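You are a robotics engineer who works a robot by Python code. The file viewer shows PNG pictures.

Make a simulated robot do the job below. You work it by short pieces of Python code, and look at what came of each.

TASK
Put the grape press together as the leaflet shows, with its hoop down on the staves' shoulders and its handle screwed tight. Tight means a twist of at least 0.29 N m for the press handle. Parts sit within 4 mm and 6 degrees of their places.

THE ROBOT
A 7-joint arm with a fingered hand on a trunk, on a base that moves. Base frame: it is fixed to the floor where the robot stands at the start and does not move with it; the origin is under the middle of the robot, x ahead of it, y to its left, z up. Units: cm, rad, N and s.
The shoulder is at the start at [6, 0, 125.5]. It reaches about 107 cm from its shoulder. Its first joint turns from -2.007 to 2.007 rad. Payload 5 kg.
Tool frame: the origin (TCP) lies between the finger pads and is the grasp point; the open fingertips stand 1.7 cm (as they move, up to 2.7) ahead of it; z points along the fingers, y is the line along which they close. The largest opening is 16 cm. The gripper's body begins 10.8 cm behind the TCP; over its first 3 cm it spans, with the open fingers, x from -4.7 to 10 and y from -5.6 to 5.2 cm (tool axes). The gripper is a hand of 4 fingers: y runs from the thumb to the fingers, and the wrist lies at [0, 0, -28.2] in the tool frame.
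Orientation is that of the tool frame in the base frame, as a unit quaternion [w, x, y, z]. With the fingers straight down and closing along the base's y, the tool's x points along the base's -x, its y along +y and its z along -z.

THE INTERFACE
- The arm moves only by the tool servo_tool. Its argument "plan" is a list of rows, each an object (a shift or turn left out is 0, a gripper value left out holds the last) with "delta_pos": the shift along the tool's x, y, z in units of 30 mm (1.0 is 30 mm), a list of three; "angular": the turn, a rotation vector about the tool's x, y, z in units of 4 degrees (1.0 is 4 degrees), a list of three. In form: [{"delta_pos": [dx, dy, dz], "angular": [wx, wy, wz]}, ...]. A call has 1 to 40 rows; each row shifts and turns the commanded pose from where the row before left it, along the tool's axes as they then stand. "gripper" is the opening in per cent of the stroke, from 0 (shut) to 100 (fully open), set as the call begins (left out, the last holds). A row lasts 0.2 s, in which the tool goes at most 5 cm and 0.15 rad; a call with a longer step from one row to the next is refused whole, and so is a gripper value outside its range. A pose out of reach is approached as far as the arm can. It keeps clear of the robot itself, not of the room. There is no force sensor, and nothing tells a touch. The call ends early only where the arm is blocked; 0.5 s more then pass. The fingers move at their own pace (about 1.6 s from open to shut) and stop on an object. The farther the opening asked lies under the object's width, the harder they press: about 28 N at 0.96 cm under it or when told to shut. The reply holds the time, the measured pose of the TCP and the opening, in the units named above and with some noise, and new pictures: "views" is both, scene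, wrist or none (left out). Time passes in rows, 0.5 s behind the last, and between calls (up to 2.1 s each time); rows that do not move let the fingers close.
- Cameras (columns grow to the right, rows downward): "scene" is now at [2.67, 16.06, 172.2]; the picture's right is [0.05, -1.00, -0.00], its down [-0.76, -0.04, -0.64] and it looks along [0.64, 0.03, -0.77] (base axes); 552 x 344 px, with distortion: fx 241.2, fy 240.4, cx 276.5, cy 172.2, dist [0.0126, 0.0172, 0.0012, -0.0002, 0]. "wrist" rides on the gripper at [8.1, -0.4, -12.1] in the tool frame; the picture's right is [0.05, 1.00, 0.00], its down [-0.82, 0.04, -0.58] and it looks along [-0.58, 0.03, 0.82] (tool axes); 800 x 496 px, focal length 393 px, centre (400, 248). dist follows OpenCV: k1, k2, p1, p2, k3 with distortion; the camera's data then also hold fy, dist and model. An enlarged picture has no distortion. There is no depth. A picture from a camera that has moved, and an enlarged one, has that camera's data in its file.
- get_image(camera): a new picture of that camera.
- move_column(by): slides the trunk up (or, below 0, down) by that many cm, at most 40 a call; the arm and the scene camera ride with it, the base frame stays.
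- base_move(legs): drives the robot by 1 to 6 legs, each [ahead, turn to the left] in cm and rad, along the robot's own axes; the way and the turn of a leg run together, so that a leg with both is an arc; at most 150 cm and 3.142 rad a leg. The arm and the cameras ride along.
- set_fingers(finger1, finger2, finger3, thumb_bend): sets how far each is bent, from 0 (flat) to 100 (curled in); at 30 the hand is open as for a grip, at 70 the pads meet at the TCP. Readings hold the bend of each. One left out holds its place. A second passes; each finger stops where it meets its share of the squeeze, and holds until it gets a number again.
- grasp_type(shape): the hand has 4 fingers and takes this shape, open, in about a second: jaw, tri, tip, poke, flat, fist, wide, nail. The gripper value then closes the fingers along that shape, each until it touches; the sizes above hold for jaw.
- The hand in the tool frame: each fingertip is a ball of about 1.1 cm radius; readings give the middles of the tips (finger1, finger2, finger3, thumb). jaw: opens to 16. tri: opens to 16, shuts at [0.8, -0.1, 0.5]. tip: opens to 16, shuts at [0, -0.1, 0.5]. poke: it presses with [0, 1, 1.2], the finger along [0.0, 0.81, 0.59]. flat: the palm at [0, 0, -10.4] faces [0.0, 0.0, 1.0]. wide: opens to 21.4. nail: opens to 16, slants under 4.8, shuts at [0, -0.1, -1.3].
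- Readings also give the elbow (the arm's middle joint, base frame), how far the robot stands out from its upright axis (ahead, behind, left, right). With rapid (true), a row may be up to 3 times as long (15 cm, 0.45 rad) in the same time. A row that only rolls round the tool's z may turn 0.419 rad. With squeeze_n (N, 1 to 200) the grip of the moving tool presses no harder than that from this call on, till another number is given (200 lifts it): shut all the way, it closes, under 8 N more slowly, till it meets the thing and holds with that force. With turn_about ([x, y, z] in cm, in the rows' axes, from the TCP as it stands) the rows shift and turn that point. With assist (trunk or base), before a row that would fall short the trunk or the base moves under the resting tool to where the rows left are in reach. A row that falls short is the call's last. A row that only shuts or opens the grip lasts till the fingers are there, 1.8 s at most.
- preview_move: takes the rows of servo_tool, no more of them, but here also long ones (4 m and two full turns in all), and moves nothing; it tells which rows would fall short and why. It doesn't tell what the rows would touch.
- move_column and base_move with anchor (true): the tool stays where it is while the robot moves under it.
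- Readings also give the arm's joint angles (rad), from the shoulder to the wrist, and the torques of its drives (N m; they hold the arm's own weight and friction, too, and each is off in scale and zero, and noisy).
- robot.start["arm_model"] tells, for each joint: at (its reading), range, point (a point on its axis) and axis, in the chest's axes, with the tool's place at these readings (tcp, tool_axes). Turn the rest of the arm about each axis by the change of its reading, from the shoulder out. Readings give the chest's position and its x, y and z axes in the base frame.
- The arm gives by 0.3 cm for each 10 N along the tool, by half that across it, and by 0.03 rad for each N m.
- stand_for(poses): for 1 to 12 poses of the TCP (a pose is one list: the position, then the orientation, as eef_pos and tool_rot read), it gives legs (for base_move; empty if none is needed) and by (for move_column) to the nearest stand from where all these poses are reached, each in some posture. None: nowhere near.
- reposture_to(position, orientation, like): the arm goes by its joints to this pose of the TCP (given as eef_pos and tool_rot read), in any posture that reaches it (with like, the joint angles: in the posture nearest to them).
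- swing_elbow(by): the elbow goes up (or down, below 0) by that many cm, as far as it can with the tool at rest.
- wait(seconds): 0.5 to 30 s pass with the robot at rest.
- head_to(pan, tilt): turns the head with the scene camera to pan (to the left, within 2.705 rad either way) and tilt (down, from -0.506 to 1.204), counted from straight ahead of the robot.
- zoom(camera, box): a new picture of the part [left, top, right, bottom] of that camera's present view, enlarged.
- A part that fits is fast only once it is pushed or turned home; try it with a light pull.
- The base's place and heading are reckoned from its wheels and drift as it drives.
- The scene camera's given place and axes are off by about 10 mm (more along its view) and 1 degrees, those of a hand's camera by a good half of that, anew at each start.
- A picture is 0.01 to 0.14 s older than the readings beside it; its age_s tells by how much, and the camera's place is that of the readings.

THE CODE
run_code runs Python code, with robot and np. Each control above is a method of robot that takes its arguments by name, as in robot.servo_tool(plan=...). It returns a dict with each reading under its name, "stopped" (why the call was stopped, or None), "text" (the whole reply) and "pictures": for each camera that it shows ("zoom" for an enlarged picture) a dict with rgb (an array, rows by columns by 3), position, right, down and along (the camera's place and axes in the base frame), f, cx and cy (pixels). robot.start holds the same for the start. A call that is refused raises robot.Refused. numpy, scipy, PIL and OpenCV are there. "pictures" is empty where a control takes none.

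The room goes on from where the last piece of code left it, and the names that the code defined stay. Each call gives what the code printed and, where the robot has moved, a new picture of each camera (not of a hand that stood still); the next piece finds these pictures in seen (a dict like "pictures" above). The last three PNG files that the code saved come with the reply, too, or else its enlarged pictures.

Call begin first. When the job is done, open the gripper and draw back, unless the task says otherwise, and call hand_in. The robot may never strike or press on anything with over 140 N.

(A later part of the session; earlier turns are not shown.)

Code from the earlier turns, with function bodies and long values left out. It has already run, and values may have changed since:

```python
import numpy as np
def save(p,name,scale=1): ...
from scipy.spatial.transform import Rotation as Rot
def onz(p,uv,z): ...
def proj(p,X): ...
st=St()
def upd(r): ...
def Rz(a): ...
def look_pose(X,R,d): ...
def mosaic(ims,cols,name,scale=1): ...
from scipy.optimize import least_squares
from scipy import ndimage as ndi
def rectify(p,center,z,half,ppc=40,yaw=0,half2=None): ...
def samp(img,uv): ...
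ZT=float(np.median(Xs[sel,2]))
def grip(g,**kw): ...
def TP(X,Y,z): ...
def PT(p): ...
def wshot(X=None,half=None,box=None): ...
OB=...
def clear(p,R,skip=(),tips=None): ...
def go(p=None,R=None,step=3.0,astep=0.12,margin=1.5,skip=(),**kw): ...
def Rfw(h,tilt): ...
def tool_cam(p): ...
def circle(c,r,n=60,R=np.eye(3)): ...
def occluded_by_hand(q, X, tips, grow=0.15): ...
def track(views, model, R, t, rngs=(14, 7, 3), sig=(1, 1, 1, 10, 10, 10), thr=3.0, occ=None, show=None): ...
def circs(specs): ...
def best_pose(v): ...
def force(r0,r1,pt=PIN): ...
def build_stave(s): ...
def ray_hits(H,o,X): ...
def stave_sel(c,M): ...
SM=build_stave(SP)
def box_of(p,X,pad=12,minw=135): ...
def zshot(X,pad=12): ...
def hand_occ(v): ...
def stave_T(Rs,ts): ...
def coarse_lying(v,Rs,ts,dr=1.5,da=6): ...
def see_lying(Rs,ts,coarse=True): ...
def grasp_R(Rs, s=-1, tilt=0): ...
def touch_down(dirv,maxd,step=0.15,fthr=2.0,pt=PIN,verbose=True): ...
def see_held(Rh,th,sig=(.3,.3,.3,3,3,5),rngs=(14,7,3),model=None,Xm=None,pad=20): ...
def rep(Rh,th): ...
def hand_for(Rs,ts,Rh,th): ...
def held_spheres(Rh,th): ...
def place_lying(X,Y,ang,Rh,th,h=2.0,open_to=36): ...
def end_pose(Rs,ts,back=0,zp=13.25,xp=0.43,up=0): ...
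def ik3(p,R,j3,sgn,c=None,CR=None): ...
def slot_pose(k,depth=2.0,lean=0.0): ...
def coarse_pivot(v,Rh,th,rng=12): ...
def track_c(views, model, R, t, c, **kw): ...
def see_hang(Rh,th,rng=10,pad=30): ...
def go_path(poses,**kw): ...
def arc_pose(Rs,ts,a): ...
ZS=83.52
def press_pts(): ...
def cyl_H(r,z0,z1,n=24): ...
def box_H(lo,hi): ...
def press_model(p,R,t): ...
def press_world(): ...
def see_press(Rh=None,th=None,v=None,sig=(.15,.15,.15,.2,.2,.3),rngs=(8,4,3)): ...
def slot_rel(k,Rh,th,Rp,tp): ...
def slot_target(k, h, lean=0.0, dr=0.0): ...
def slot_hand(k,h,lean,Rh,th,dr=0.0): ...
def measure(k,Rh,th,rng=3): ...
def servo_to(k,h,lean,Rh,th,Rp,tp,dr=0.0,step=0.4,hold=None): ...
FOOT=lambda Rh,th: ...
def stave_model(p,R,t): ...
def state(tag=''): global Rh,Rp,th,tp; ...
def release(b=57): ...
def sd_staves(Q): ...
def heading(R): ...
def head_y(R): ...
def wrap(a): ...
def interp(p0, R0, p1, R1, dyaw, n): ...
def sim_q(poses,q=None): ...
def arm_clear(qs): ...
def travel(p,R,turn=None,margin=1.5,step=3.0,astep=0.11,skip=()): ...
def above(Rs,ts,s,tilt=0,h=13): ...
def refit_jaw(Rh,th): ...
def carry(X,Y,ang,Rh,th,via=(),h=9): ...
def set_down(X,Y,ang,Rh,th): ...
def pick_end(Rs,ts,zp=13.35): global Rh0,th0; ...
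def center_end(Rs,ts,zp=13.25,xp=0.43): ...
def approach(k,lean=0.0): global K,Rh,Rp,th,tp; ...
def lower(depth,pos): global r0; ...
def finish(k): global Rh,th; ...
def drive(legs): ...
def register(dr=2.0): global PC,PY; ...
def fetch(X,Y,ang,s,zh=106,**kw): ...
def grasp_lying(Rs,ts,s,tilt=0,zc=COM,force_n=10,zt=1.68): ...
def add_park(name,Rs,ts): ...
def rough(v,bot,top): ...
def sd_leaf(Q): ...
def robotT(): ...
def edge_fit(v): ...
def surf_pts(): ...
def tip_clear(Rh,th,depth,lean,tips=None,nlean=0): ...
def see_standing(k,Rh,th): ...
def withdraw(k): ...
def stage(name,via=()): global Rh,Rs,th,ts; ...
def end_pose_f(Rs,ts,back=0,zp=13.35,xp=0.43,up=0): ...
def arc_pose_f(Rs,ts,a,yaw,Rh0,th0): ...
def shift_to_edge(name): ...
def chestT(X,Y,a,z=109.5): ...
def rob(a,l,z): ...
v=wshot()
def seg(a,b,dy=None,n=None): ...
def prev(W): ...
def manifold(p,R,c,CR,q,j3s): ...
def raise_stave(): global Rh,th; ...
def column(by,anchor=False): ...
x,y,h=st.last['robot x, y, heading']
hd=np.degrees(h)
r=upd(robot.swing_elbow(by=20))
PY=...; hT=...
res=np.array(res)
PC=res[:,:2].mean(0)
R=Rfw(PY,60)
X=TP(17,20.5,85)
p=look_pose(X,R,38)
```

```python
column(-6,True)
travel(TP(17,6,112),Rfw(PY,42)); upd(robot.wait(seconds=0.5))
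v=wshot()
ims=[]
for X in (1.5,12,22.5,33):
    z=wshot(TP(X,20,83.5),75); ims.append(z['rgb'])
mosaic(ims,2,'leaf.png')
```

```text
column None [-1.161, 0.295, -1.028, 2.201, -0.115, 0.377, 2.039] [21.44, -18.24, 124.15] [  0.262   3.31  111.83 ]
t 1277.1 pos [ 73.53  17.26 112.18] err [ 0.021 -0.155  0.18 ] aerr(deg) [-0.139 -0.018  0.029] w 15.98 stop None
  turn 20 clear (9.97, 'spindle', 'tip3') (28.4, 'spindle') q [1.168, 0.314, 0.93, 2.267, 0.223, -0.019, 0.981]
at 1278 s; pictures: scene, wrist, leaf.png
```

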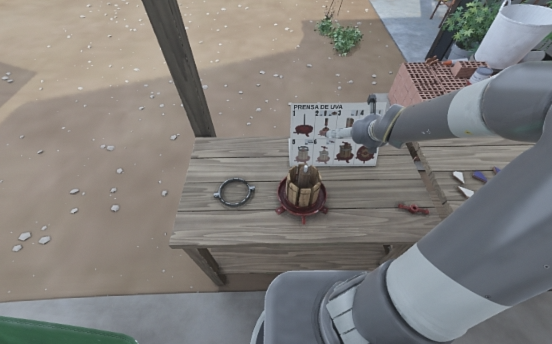

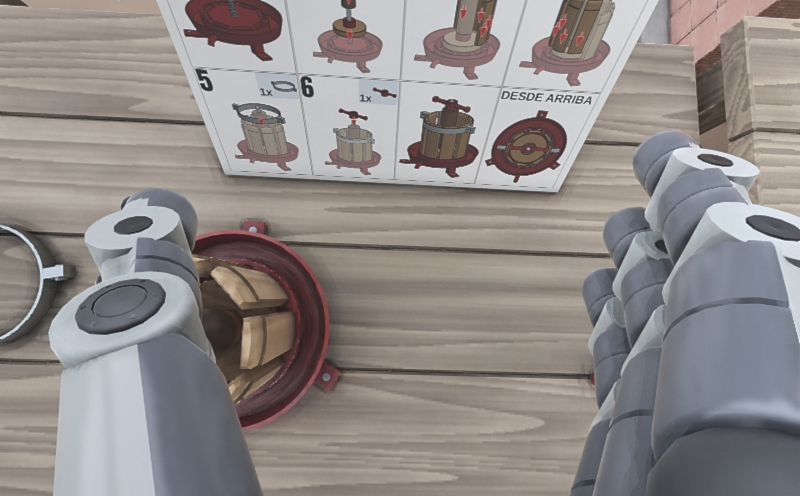

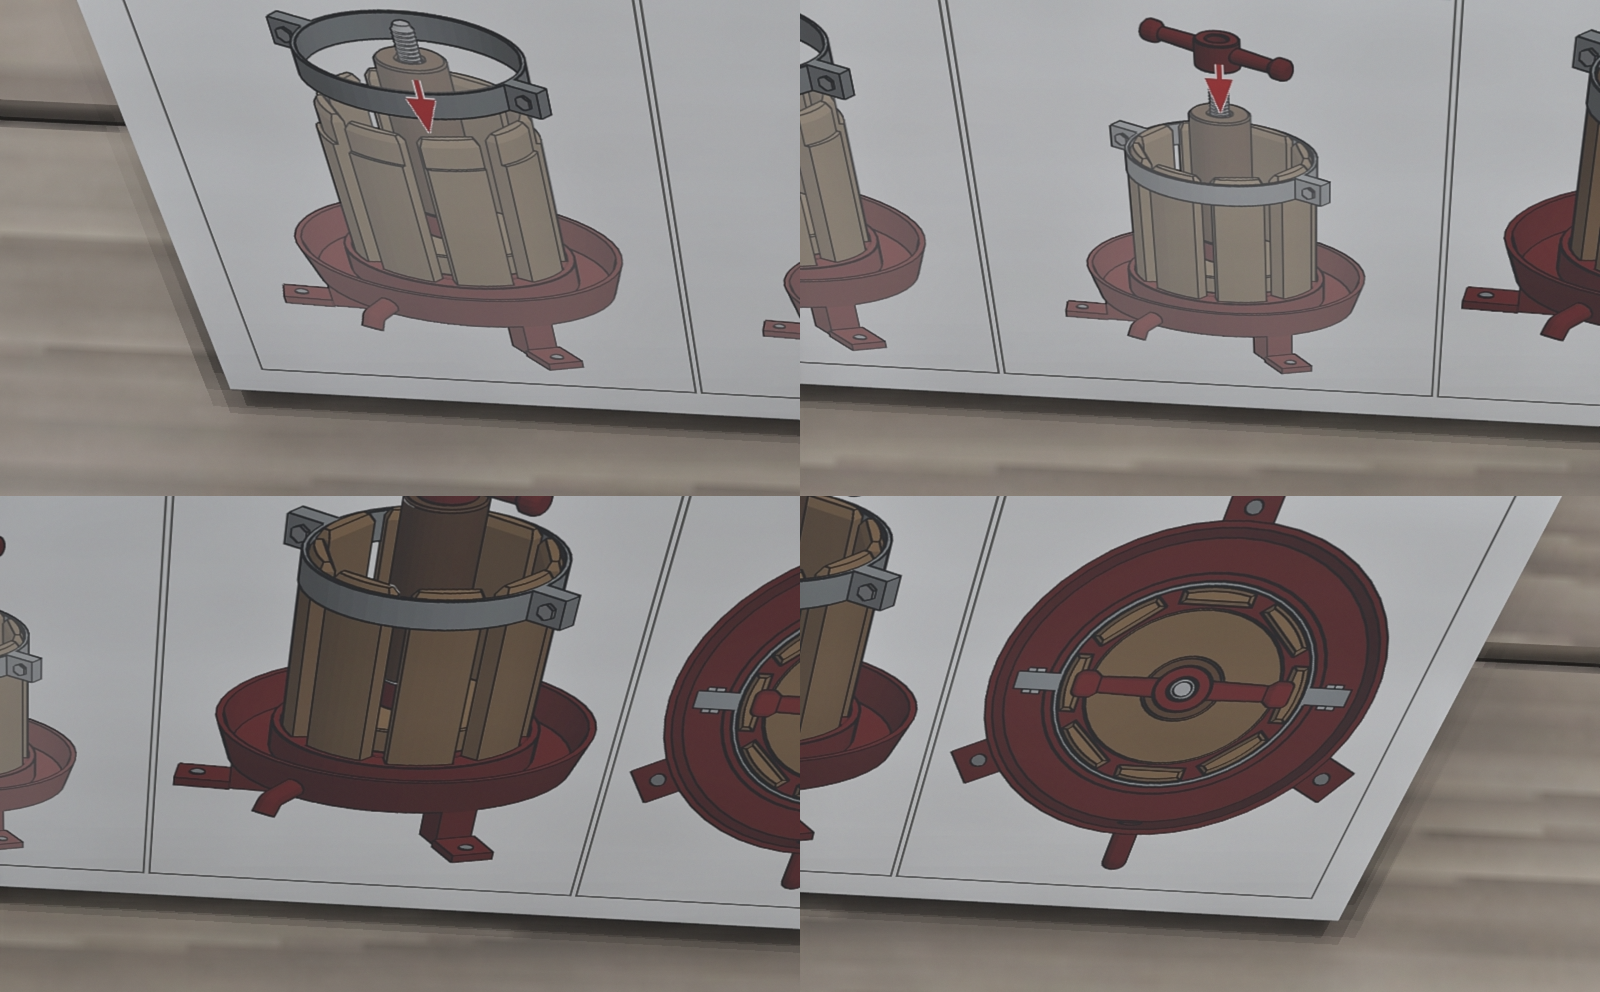

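```python
go(TP(10,3,114),Rfw(PY,15),quiet=True)
r=upd(robot.swing_elbow(by=25)); print(r['joint angles'])
HV=[]
for hT,tl,d in [(90,20,30),(125,35,30),(90,50,30)]:
    R=Rfw(PY-90+hT,tl); p=look_pose(TP(-29.6,3.5,79),R,d)
    if not HV: travel(TP(-27,2,114),Rfw(PY,15)); r=upd(robot.swing_elbow(by=25))
    travel(p,R); upd(robot.wait(seconds=0.5))
    v=zshot(np.vstack([circle(TP(-29.6,3.5,ZT),10),circle(TP(-29.6,3.5,80),10)]),10); HV.append(v)
    if len(HV)==1: edge_fit(v['full'])
```

```text
[0.471, 0.22, 0.398, 1.995, -0.291, 0.796, 1.309]
t 1282.5 pos [ 38.89  44.87 114.07] err [-0.017 -0.017  0.07 ] aerr(deg) [0.013 0.121 0.112] w 15.98 stop None
  turn 0 clear (9.47, 'spindle', 'tip2') (32.9, 'spindle') q [-0.241, 0.433, 0.492, 1.719, -0.747, 1.023, 2.227]
t 1285.8 pos [40.68 51.38 93.85] err [-0.077  0.068  0.063] aerr(deg) [ 0.08  -0.018  0.061] w 15.98 stop None
  turn 0 clear (10.92, 'hoop', 'tip2') (28.8, 'staves') q [-0.644, 0.806, -0.009, 1.635, -0.583, 0.522, 2.436]
edge -19.946494585752223 -0.585775328165455 44 -39.48241993831381 -15.522688505966585
t 1288.4 pos [37.61 48.18 94.57] err [-0.028 -0.104  0.141] aerr(deg) [ 0.095  0.311 -0.185] w 15.98 stop None
  turn 35 clear (10.91, 'hoop', 'tip2') (21.4, 'staves') q [-0.843, 0.702, -0.309, 2.035, -0.682, -0.304, 2.485]
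t 1291.0 pos [35.32 45.52 94.26] err [ 0.075 -0.012  0.241] aerr(deg) [-0.123  0.162  0.004] w 15.98 stop None
  turn -35 clear (10.41, 'hoop', 'tip2') (20.7, 'staves') q [-1.676, 1.08, -0.89, 2.096, 0.415, -0.195, 2.512]
at 1291 s; pictures: scene, wrist, 2402_zoom.png, 2407_zoom.png, 2412_zoom.png
```

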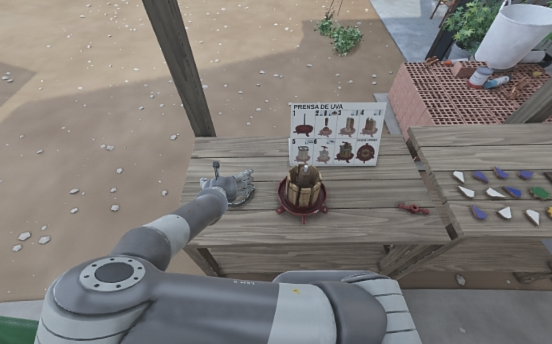

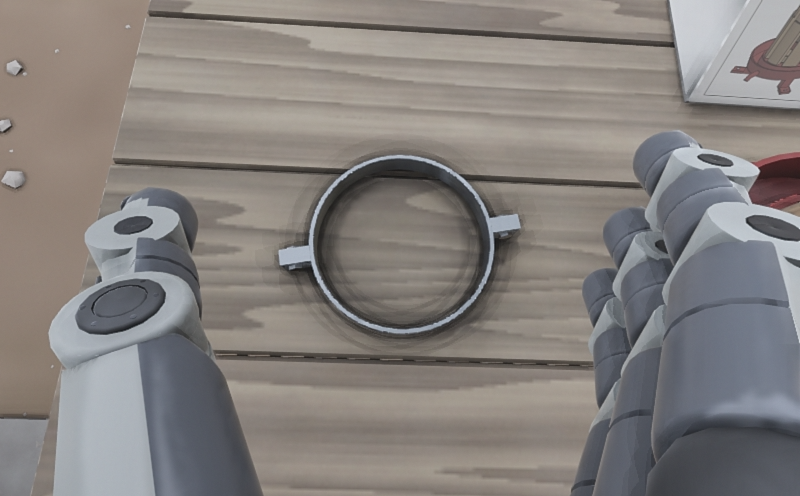

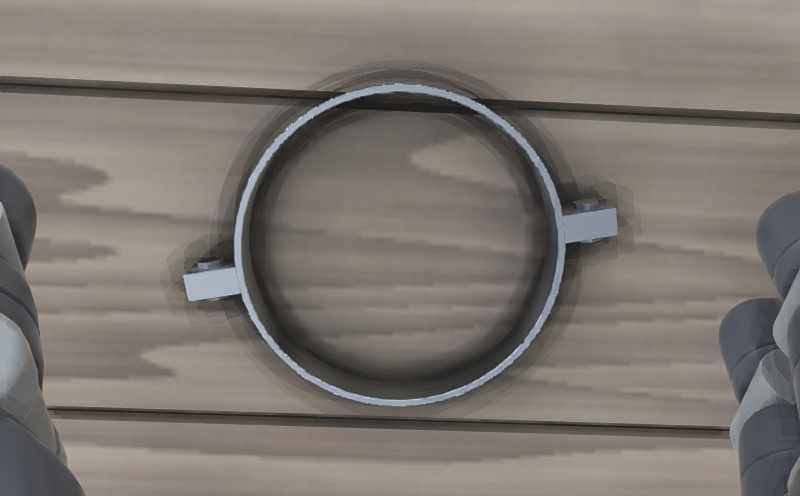

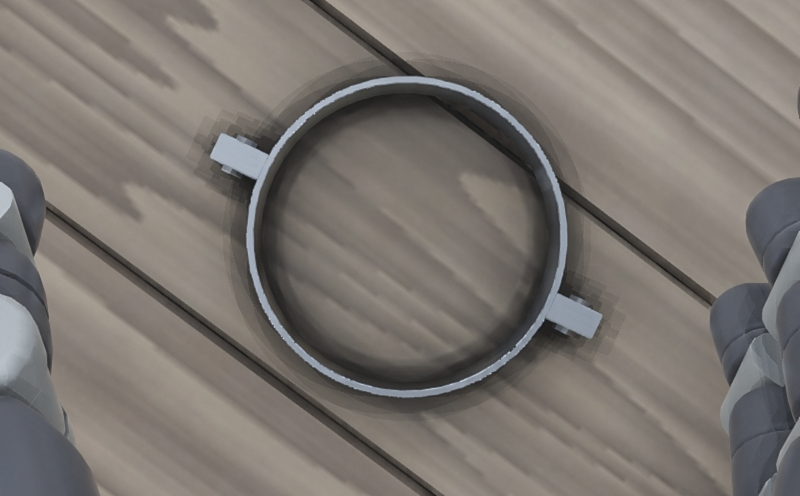

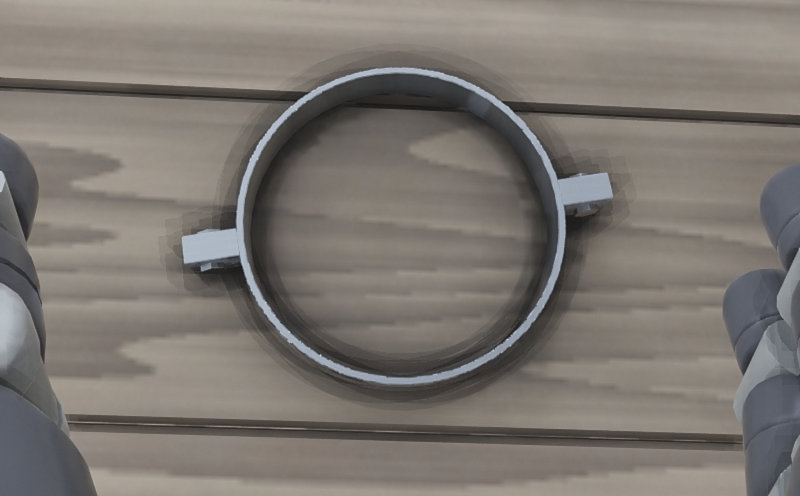

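```python
PY-=0.5
def rim_pts(v,c,Rm,r0=6.85,w=0.7,n=120):
    B=ndi.gaussian_filter(v['rgb'][...,2].astype(float),0.6); out=[]
    rs=np.arange(r0-w,r0+w,0.01)
    for a in np.linspace(0,2*np.pi,n,endpoint=False):
        d=Rm@[np.cos(a),np.sin(a),0]; X=c+rs[:,None]*d; uv=proj(v,X); b=samp(B,uv)
        if not np.isfinite(b).all(): continue
        g=ndi.gaussian_filter1d(b,2,order=1); i=g.argmax(); j=g.argmin()
        if 15<j-i<50 and g[i]>1.5 and -g[j]>1.5: out.append((a,uv[i],uv[j]))
    return out
c=TP(-29.6,3.5,80.0)
for it in range(2):
    P=[rim_pts(v,c,np.eye(3)) for v in HV]
    def f(x):
        r=[]
        for v,pts in zip(HV,P):
            for k,rr in ((1,x[3]),(2,x[4])):
                Q=np.array([onz(v,p_[k],x[2]) for p_ in pts]); r.append(np.linalg.norm(Q[:,:2]-x[:2],axis=1)-rr)
        return np.concatenate(r)
    s=least_squares(f,np.r_[c,6.7,7.0],loss='cauchy',f_scale=0.03); c=s.x[:3]; print([len(p_) for p_ in P],PT(c),s.x[3:],np.median(abs(s.fun)))
for z in (79.74,79.94,80.14):
  for v,pts in zip(HV,P):
    def f(x):
        return np.concatenate([np.linalg.norm(np.array([onz(v,p_[k],z) for p_ in pts])[:,:2]-x[:2],axis=1)-rr for k,rr in ((1,x[2]),(2,x[3]))])
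    s=least_squares(f,np.r_[c[:2],6.7,7.0],loss='cauchy',f_scale=0.03); print(z,PT(np.r_[s.x[:2],z]),s.x[2:],np.median(abs(s.fun)).round(3))
mosaic([rectify(v,c[:2],c[2],10,40,PY-90,8) for v in HV],2,'hoop.png')
```

```text
[116, 115, 115] [-29.709   3.785  79.879] [6.693 6.986] 0.015563734257162842
[116, 115, 114] [-29.708   3.784  79.882] [6.694 6.986] 0.015497530475264032
79.74 [-29.706   3.748  79.74 ] [6.709 7.007] 0.008
79.74 [-29.714   3.792  79.74 ] [6.724 7.021] 0.009
79.74 [-29.678   3.825  79.74 ] [6.748 7.043] 0.01
79.94 [-29.715   3.799  79.94 ] [6.662 6.958] 0.008
79.94 [-29.721   3.782  79.94 ] [6.679 6.974] 0.009
79.94 [-29.686   3.767  79.94 ] [6.701 6.994] 0.01
80.14 [-29.725   3.85   80.14 ] [6.615 6.91 ] 0.008
80.14 [-29.727   3.773  80.14 ] [6.634 6.927] 0.009
80.14 [-29.695   3.708  80.14 ] [6.654 6.945] 0.01
at 1291 s; pictures: hoop.png
```

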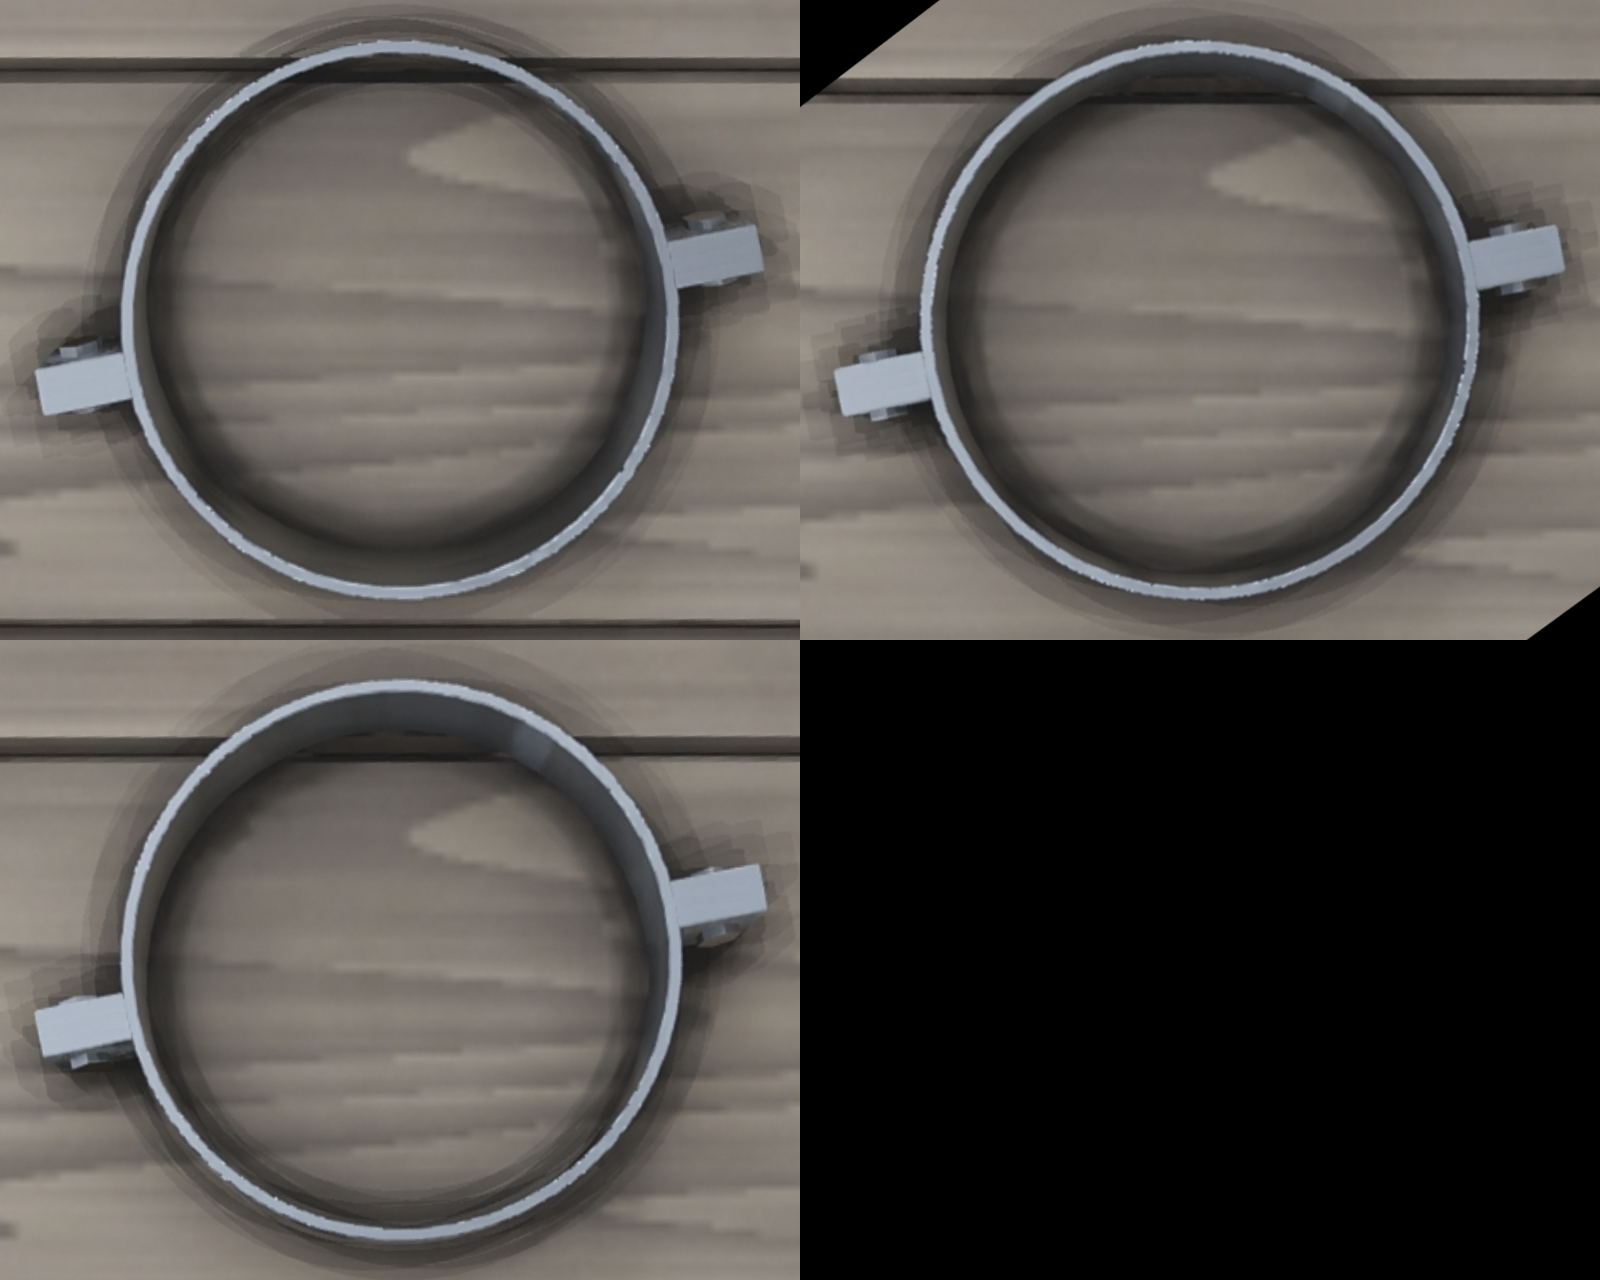

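```python
HC=PT(c)[:2]; HA=11.3
def seg_pts(a,b,n):
    a=np.array(a,float);b=np.array(b,float); t=np.linspace(0.15,0.85,n)[:,None]; return a+(b-a)*t,np.tile((b-a)/np.linalg.norm(b-a),(n,1))
X1,T1=circs([(6.70,0,90),(7.0,0,90)])
k=~((abs(X1[:,1])<0.8)&(np.hypot(X1[:,0],X1[:,1])>6.9)); X1,T1=X1[k],T1[k]
Ls=[seg_pts([s*7.1,u*0.6,0],[s*9.2,u*0.6,0],5) for s in (1,-1) for u in (1,-1)]+[seg_pts([s*9.2,-.6,0],[s*9.2,.6,0],3) for s in (1,-1)]
HX=np.vstack([X1]+[l[0] for l in Ls]); HT=np.vstack([T1]+[l[1] for l in Ls])
def hoop_model(p,R,t): return HX,HT
Ro,to=Rz(PY-90+HA),TP(*HC,79.9)
Ro,to=track(HV,hoop_model,Ro,to,sig=(.2,.2,.1,.1,.1,2),rngs=(4,3,3)); print(PT(to),np.degrees(np.arctan2(Ro[1,0],Ro[0,0]))-PY+90,st.fitq)
HA=np.degrees(np.arctan2(Ro[1,0],Ro[0,0]))-PY+90
go(st.p+[0,0,8],Rfw(PY+30,15),quiet=True)
r=upd(robot.swing_elbow(by=25)); print(r['joint angles'])
R=Rfw(PY-90+HA+180,0)
travel(np.r_[to[:2],92],R)
go(np.r_[to[:2],84.5],R); upd(robot.wait(seconds=0.5))
def see_hoop_tool(Rh,th,sig=(.3,.3,.1,.3,.3,2),rngs=(4,3,3),coarse=0.0):
    v=wshot(); q=tool_cam(v['raw']); tips=st.last['fingertips']; st.v=v
    occ=lambda p,X:occluded_by_hand(p,X,tips)
    if coarse:
        B=ndi.gaussian_filter(q['rgb'][...,2].astype(float),1.0); Xm,_=circs([(6.85,0,120)]); Xm=Xm@Rh.T+th; Xm=Xm[~occ(q,Xm)]
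        g=np.arange(-coarse,coarse+.01,0.05); D=np.array([[a,b,c_] for a in g for b in g for c_ in (-.3,-.15,0,.15,.3)])
        sc=np.nanmean(samp(B,proj(q,(Xm[None]+D[:,None]).reshape(-1,3))).reshape(len(D),-1),1); th=th+D[sc.argmax()]
    return track([q],hoop_model,Rh,th,occ=occ,sig=sig,rngs=rngs)
bp,bR=best_pose(wshot()); Rh,th=see_hoop_tool(bR.T@Ro,bR.T@(to-bp),coarse=0.5); print(th,Rh,st.fitq,st.last['fingertips'])
save(st.ims[0],'fit.png',1.5)
```

```text
[-29.707   3.78   79.858] 11.406275070332754 (600, 0.38, 0.99)
[-0.661, 0.538, -0.038, 1.848, -0.157, 0.574, 1.531]
t 1297.0 pos [38.37 48.13 92.12] err [-0.011 -0.077  0.12 ] aerr(deg) [-0.252 -0.045 -0.038] w 15.98 stop None
  turn 71 clear (10.26, 'hoop', 'tip0') (27.0, 'staves') q [-0.417, 0.915, 0.244, 1.445, -0.52, 0.956, 0.29]
t 1298.1 pos [38.37 48.29 84.63] err [-0.011  0.083  0.13 ] aerr(deg) [-0.33   0.097 -0.257] w 15.98 stop None
[ 0.018 -0.058  4.76 ] [[-1.     0.003 -0.001]
 [ 0.003  1.    -0.007]
 [ 0.001 -0.007 -1.   ]] (187, 0.18, 1.0) [[2.94, 9.1, 0.74], [-0.02, 9.09, 0.6], [-3.0, 9.13, 0.63], [0.0, -9.33, 0.4]]
at 1299 s; pictures: scene, wrist, fit.png
```

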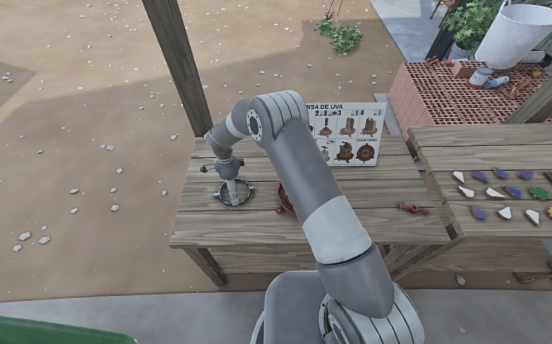

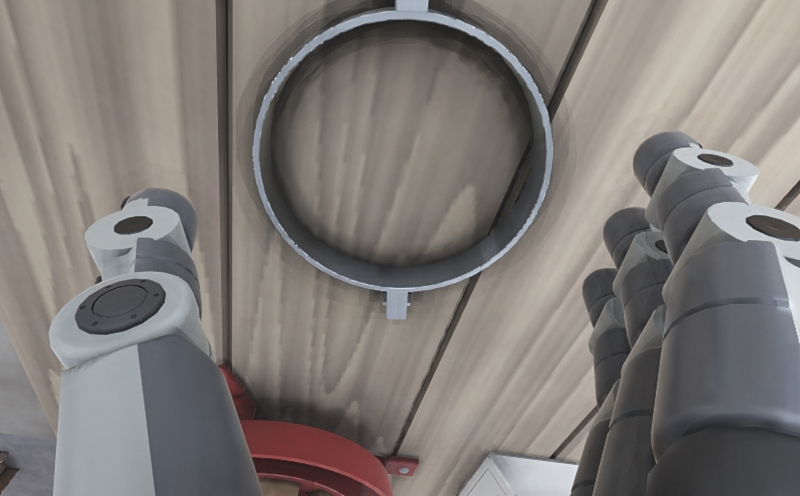

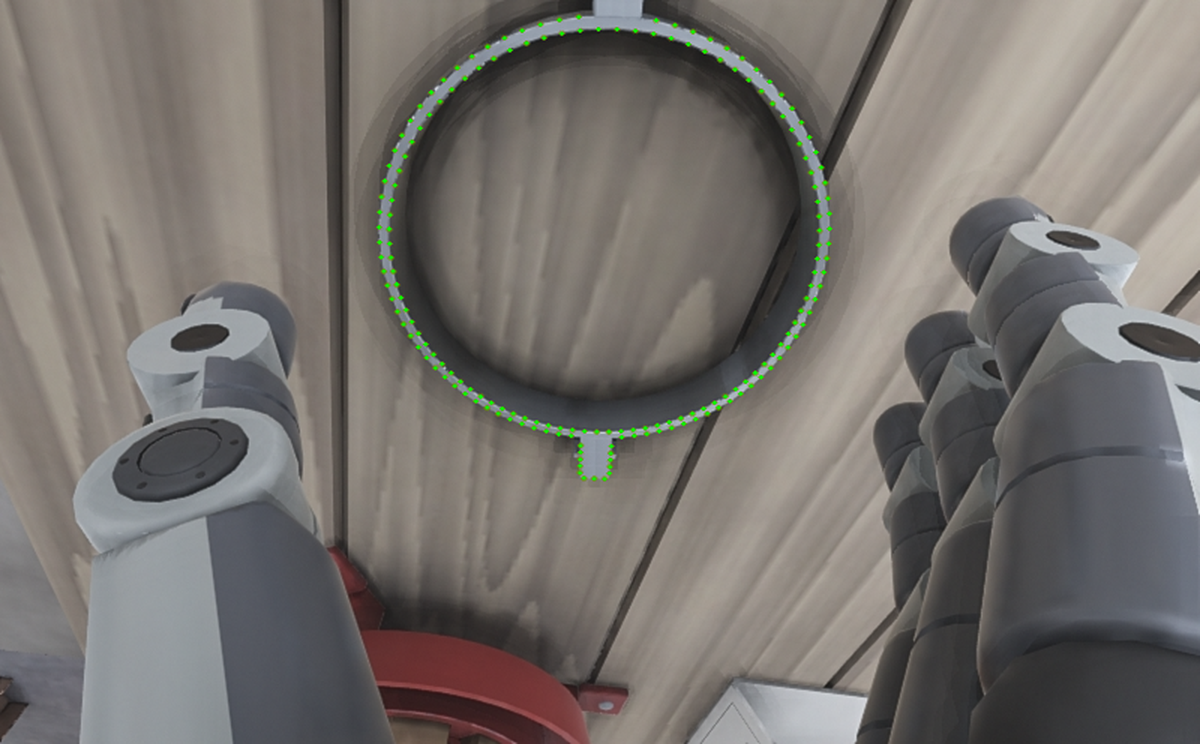

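```python
OB.pop('hoop')
go(st.p+st.R@np.array([th[0],th[1]+0.05,3.8]),step=1.5,margin=0.3,quiet=True); upd(robot.wait(seconds=0.5))
Rh,th=see_hoop_tool(Rh,np.array([0,-0.05,th[2]-3.8]),coarse=0.4); print(th,st.fitq)
r0=st.last
go(st.p+st.R@np.array([th[0],th[1]+0.05,th[2]+0.02]),step=0.4,margin=-9,quiet=True); upd(robot.wait(seconds=0.5))
Rh,th=see_hoop_tool(Rh,np.array([0,-0.05,0]),coarse=0.3); print(th,st.fitq,force(r0,st.last),st.last['eef_pos'],st.last['fingertips'])
grip(0,squeeze_n=20); upd(robot.wait(seconds=1.5)); print(st.last['width'],st.last['fingertips'])
Rh,th=see_hoop_tool(Rh,th,coarse=0.3); print(th,st.fitq)
go(st.p+[0,0,2],step=0.6,margin=-9,quiet=True); upd(robot.wait(seconds=1.0))
Rh,th=see_hoop_tool(Rh,th,coarse=0.3,sig=(.3,.3,.2,1.5,1.5,2)); print(th,Rh,st.fitq,force(r0,st.last),st.last['fingertips'])
save(st.ims[0],'fit.png',1.5)
```

```text
[-0.056 -0.036  0.9  ] (189, 0.19, 1.0)
[ 0.024 -0.094  0.022] (189, 0.19, 1.0) [-0.011  0.073  0.567] [38.65, 48.27, 79.86] [[2.94, 9.1, 0.74], [-0.02, 9.09, 0.6], [-3.0, 9.13, 0.63], [0.0, -9.33, 0.4]]
12.68 [[3.0, 7.0, 0.6], [0.01, 7.7, 0.71], [-2.96, 7.05, 0.59], [0.02, -7.94, 0.41]]
[ 0.024 -0.086 -0.064] (163, 0.26, 0.99)
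[ 0.029 -0.083 -0.054] [[-1.     0.004  0.003]
 [ 0.004  1.     0.   ]
 [-0.003  0.    -1.   ]] (163, 0.34, 0.98) [ 0.22   0.093 -3.328] [[3.0, 7.0, 0.6], [0.01, 7.7, 0.71], [-2.96, 7.05, 0.59], [0.02, -7.94, 0.41]]
at 1307 s; pictures: scene, wrist, fit.png
```

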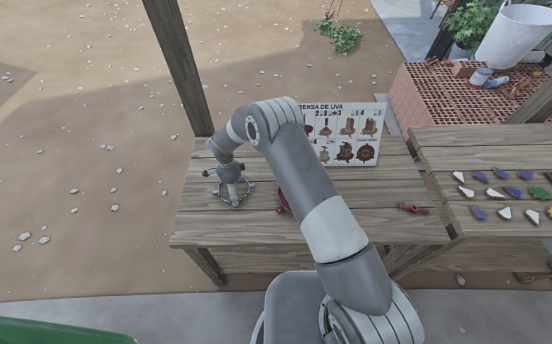

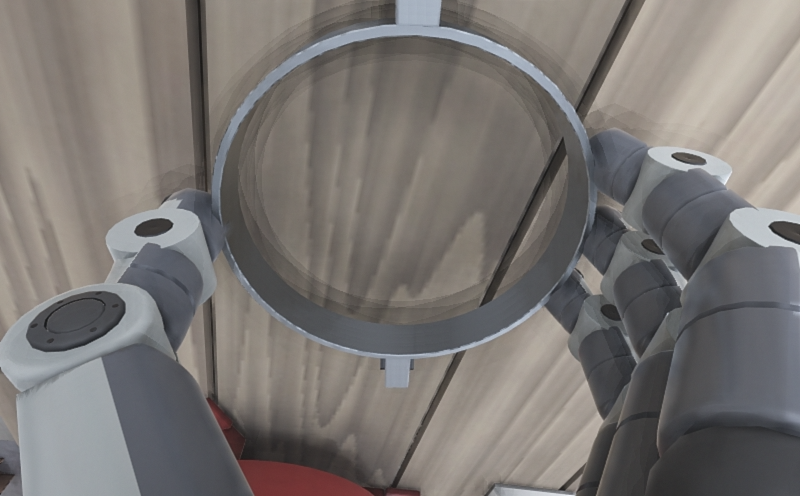

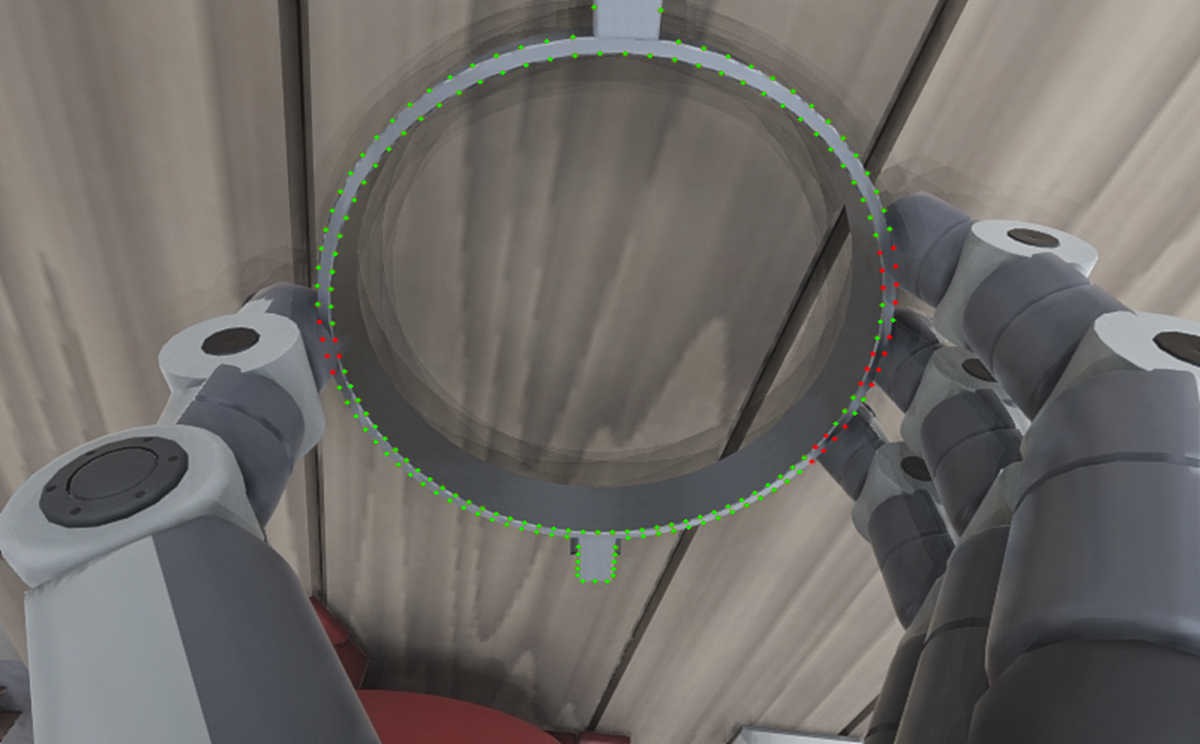

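```python
Xc,_=circs([(6.85,-0.5,36),(6.85,-1.5,36)]); Xl=np.array([[s*r_,0,-1.0] for s in (1,-1) for r_ in (7.8,8.6)])
st.held=np.vstack([np.c_[Xc@Rh.T+th,np.full(len(Xc),0.5)],np.c_[Xl@Rh.T+th,np.full(4,1.0)]])
upd(robot.wait(seconds=2.0)); Rh,th=see_hoop_tool(Rh,th,sig=(.2,.2,.2,1,1,1)); print(th,st.fitq)
go(np.r_[st.p[:2],107.5],step=2.0,quiet=True); upd(robot.wait(seconds=0.5)); Rh,th=see_hoop_tool(Rh,th,sig=(.2,.2,.2,1,1,1)); print(th,st.fitq)
def hoop_hand(zb): return hand_for(Rz(PY-90),np.r_[PC,zb+1.96],Rh,th)
p,R=hoop_hand(105.5); R=Rfw(PY+90,0)
travel(p,R,step=1.8,astep=0.06); upd(robot.wait(seconds=0.7)); Rh,th=see_hoop_tool(Rh,th,sig=(.2,.2,.2,1,1,1)); print(th,st.fitq)
p,_=hoop_hand(98.0); go(p,step=1.5,margin=0.5); upd(robot.wait(seconds=0.7)); Rh,th=see_hoop_tool(Rh,th,sig=(.2,.2,.2,1,1,1)); print(th,st.fitq)
```

```text
[ 0.029 -0.081 -0.052] (162, 0.32, 0.98)
[ 0.024 -0.07  -0.06 ] (158, 0.38, 0.96)
t 1316.2 pos [ 57.14  24.88 107.45] err [0.008 0.041 0.05 ] aerr(deg) [ 0.235  0.275 -0.015] w 12.58 stop None
  turn -11 clear (3.5, 'spindle', 'held') (27.1, 'spindle') q [0.077, 0.382, 0.206, 1.913, -0.361, 0.998, -0.099]
[ 0.019 -0.068 -0.064] (150, 0.28, 0.95)
t 1318.6 pos [57.15 24.99 99.99] err [0.022 0.149 0.094] aerr(deg) [-0.02   0.255 -0.164] w 12.57 stop None
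[ 0.025 -0.069 -0.057] (157, 0.27, 0.97)
at 1319 s; pictures: scene, wrist
```

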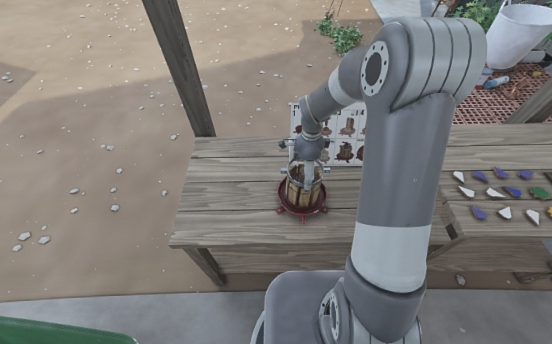

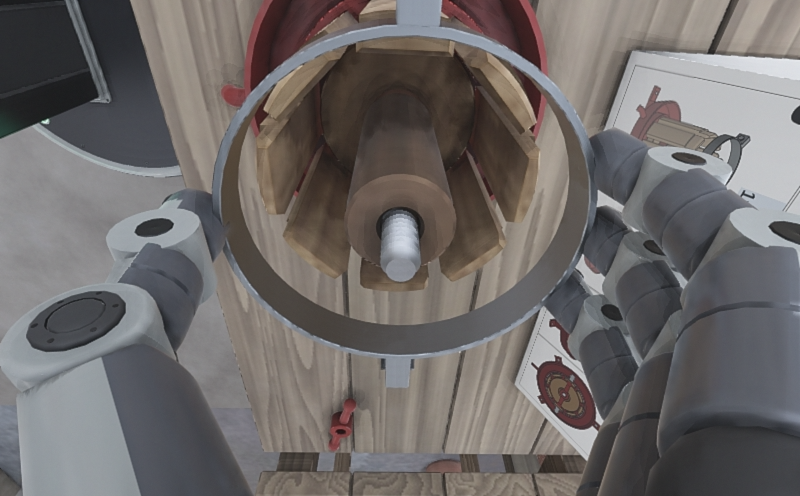

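```python
print(SM.keys(), SM['X'].min(0), SM['X'].max(0))
SP=[slot_target(k,-1.86,0,0.04) for k in range(8)]
def hoop_occ(c,X,Rh,th):
    # rays from c to X (same frame as Rh,th) that cross the hoop's wall or a lug
    c=Rh.T@(c-th); Y=(X-th)@Rh; o=np.zeros(len(X),bool); rr=[]
    for z in np.linspace(0.1,-2.1,12):
        t=(z-c[2])/(Y[:,2]-c[2]); Q=c+(Y-c)*t[:,None]; r=np.hypot(Q[:,0],Q[:,1])
        o|=(t<1)&(((r>6.55)&(r<7.15))|((abs(Q[:,1])<0.9)&(r>6.9)&(r<9.4)))
    return o
def cage_model(p,R,t):
    c=R.T@(p['position']-t); Xs=[];Ts=[];ks=[]
    for k,(Rs,ts) in enumerate(SP):
        ok=stave_sel(Rs.T@(c-ts),SM)&(SM['X'][:,2]>st.zmin); X=SM['X'][ok]@Rs.T+ts; T=SM['T'][ok]@Rs.T
        ok=~ray_hits(cyl_H(2.35,0,16.0),c,X)&~ray_hits(cyl_H(0.85,0,18.6),c,X)
        for j,(R2,t2) in enumerate(SP):
            if j!=k: ok&=~ray_hits(box_H([0,-1.9,0],[1.3,1.9,14.25]),R2.T@(c-t2),(X-t2)@R2)
        Xs.append(X[ok]);Ts.append(T[ok]);ks+=[k]*ok.sum()
    st.ks=np.array(ks); return np.vstack(Xs),np.vstack(Ts)
def see_cage(Rh,th,Rp=None,tp=None,rngs=(8,4,3)):
    v=wshot(box=[130,0,670,335]); st.v=v; q=tool_cam(v['raw']); tips=st.last['fingertips']; st.zmin=8
    if Rp is None: bp,bR=best_pose(v); Rw,tw=press_world(); Rp,tp=bR.T@Rw,bR.T@(tw-bp)
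    occ=lambda p,X:occluded_by_hand(p,X,tips)|(hoop_occ(p['position'],X,Rh,th) if Rh is not None else False)
    return track_c([q],cage_model,Rp,tp,[0,0,12],sig=(.25,.25,.12,.2,.2,1),rngs=rngs,occ=occ)
def hoop_rel(Rh,th,Rp,tp):
    b=Rp.T@(th+Rh@[0,0,-1.96]-tp); rv=np.degrees(Rot.from_matrix(Rp.T@Rh).as_rotvec()); return b+[0,0,ZS],rv
Rp,tp=see_cage(Rh,th); print(hoop_rel(Rh,th,Rp,tp),st.fitq,st.sd); save(st.ims[0],'fit.png',2)
```

```text
dict_keys(['X', 'T', 'N1', 'N2', 'K', 'H']) [ 0.  -1.9  0. ] [ 1.4   1.9  14.25]
(array([-0.01 ,  0.211, 98.057]), array([0.025, 0.006, 0.425])) (339, 0.46, 0.9) [0.008 0.008 0.019 0.134 0.139 0.083]
at 1319 s; pictures: fit.png
```

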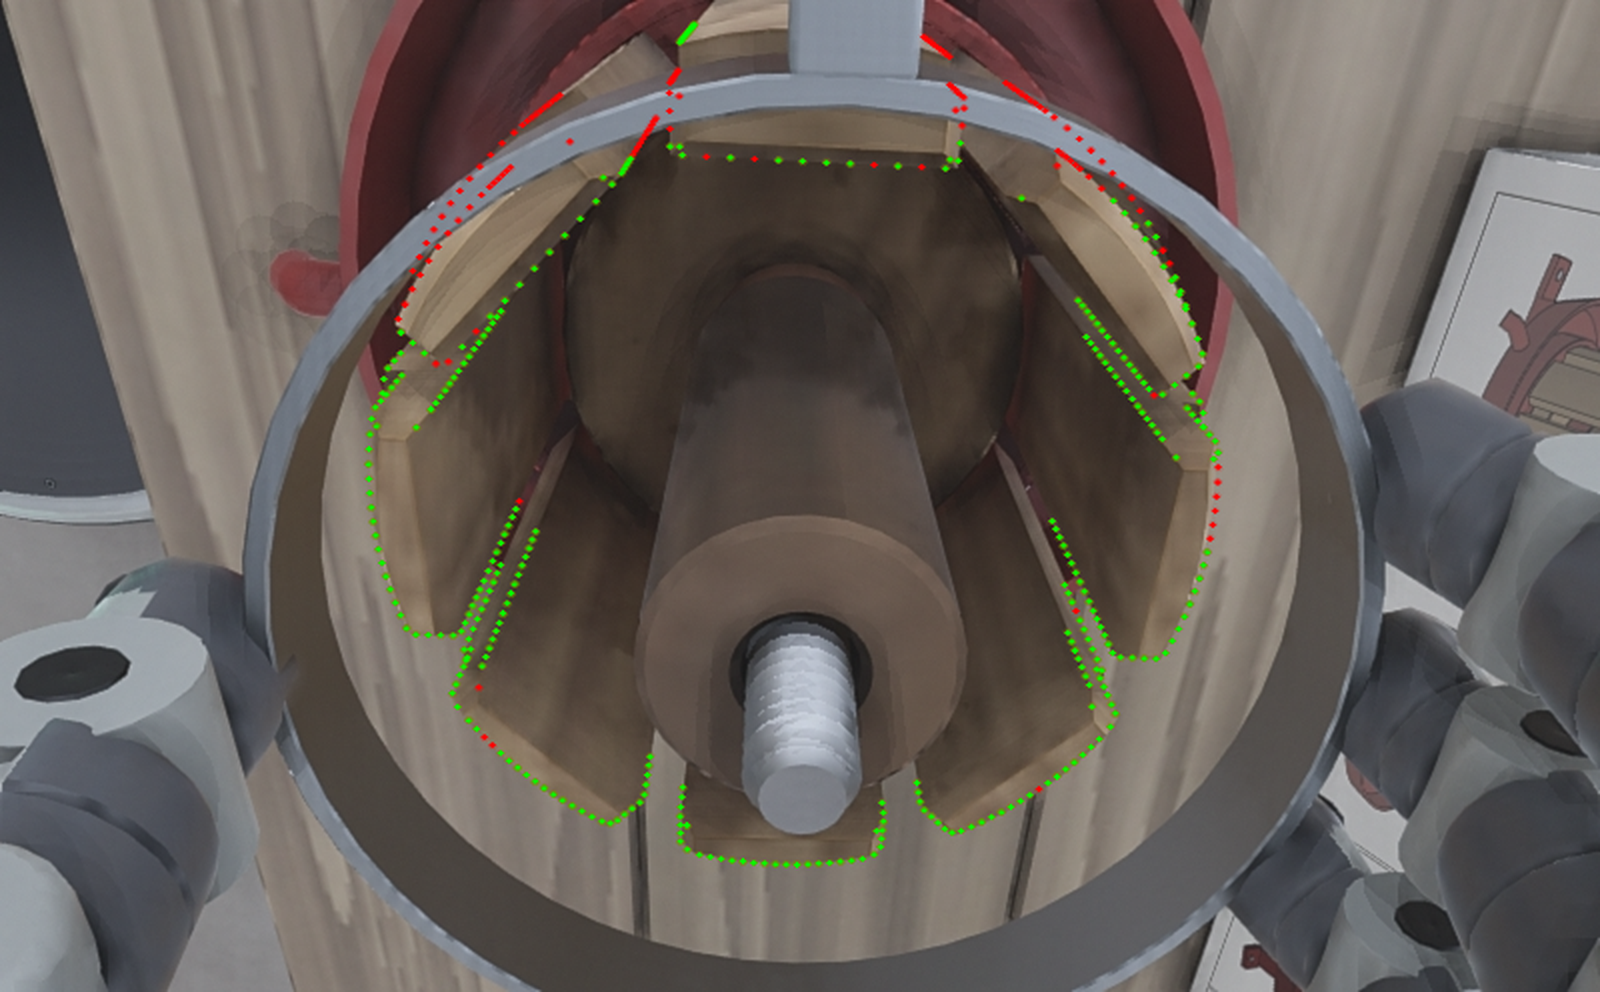

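```python
def hoop_meas(tag=''):
    global Rh,th,Rp,tp
    upd(robot.wait(seconds=0.5)); Rh,th=see_hoop_tool(Rh,th,sig=(.2,.2,.2,1,1,1)); f1=st.fitq
    Rp,tp=see_cage(Rh,th); b,rv=hoop_rel(Rh,th,Rp,tp); print(tag,'hoop bottom',b,'ang',rv,'in hand',th,f1,st.fitq); return b,rv
def hoop_step(b,z,gain=1.0,step=0.5):
    go(st.p+Rz(PY-90)@np.array([-b[0]*gain,-b[1]*gain,z-b[2]]),step=step,quiet=True,margin=-9)
b,rv=hoop_rel(Rh,th,Rp,tp)
go(R=Rz(-0.4)@st.R,quiet=True,margin=-9)
hoop_step(b,96.3); b,rv=hoop_meas()
for it in range(3):
    if abs(b[:2]).max()<0.05: break
    hoop_step(b,96.25,0.8); b,rv=hoop_meas()
save(st.ims[0],'fit.png',2)
```

```text
hoop bottom [-0.045 -0.039 96.316] ang [-0.02   0.041  0.438] in hand [ 0.027 -0.07  -0.058] (155, 0.31, 0.95) (321, 0.45, 0.93)
at 1321 s; pictures: scene, wrist, fit.png
```

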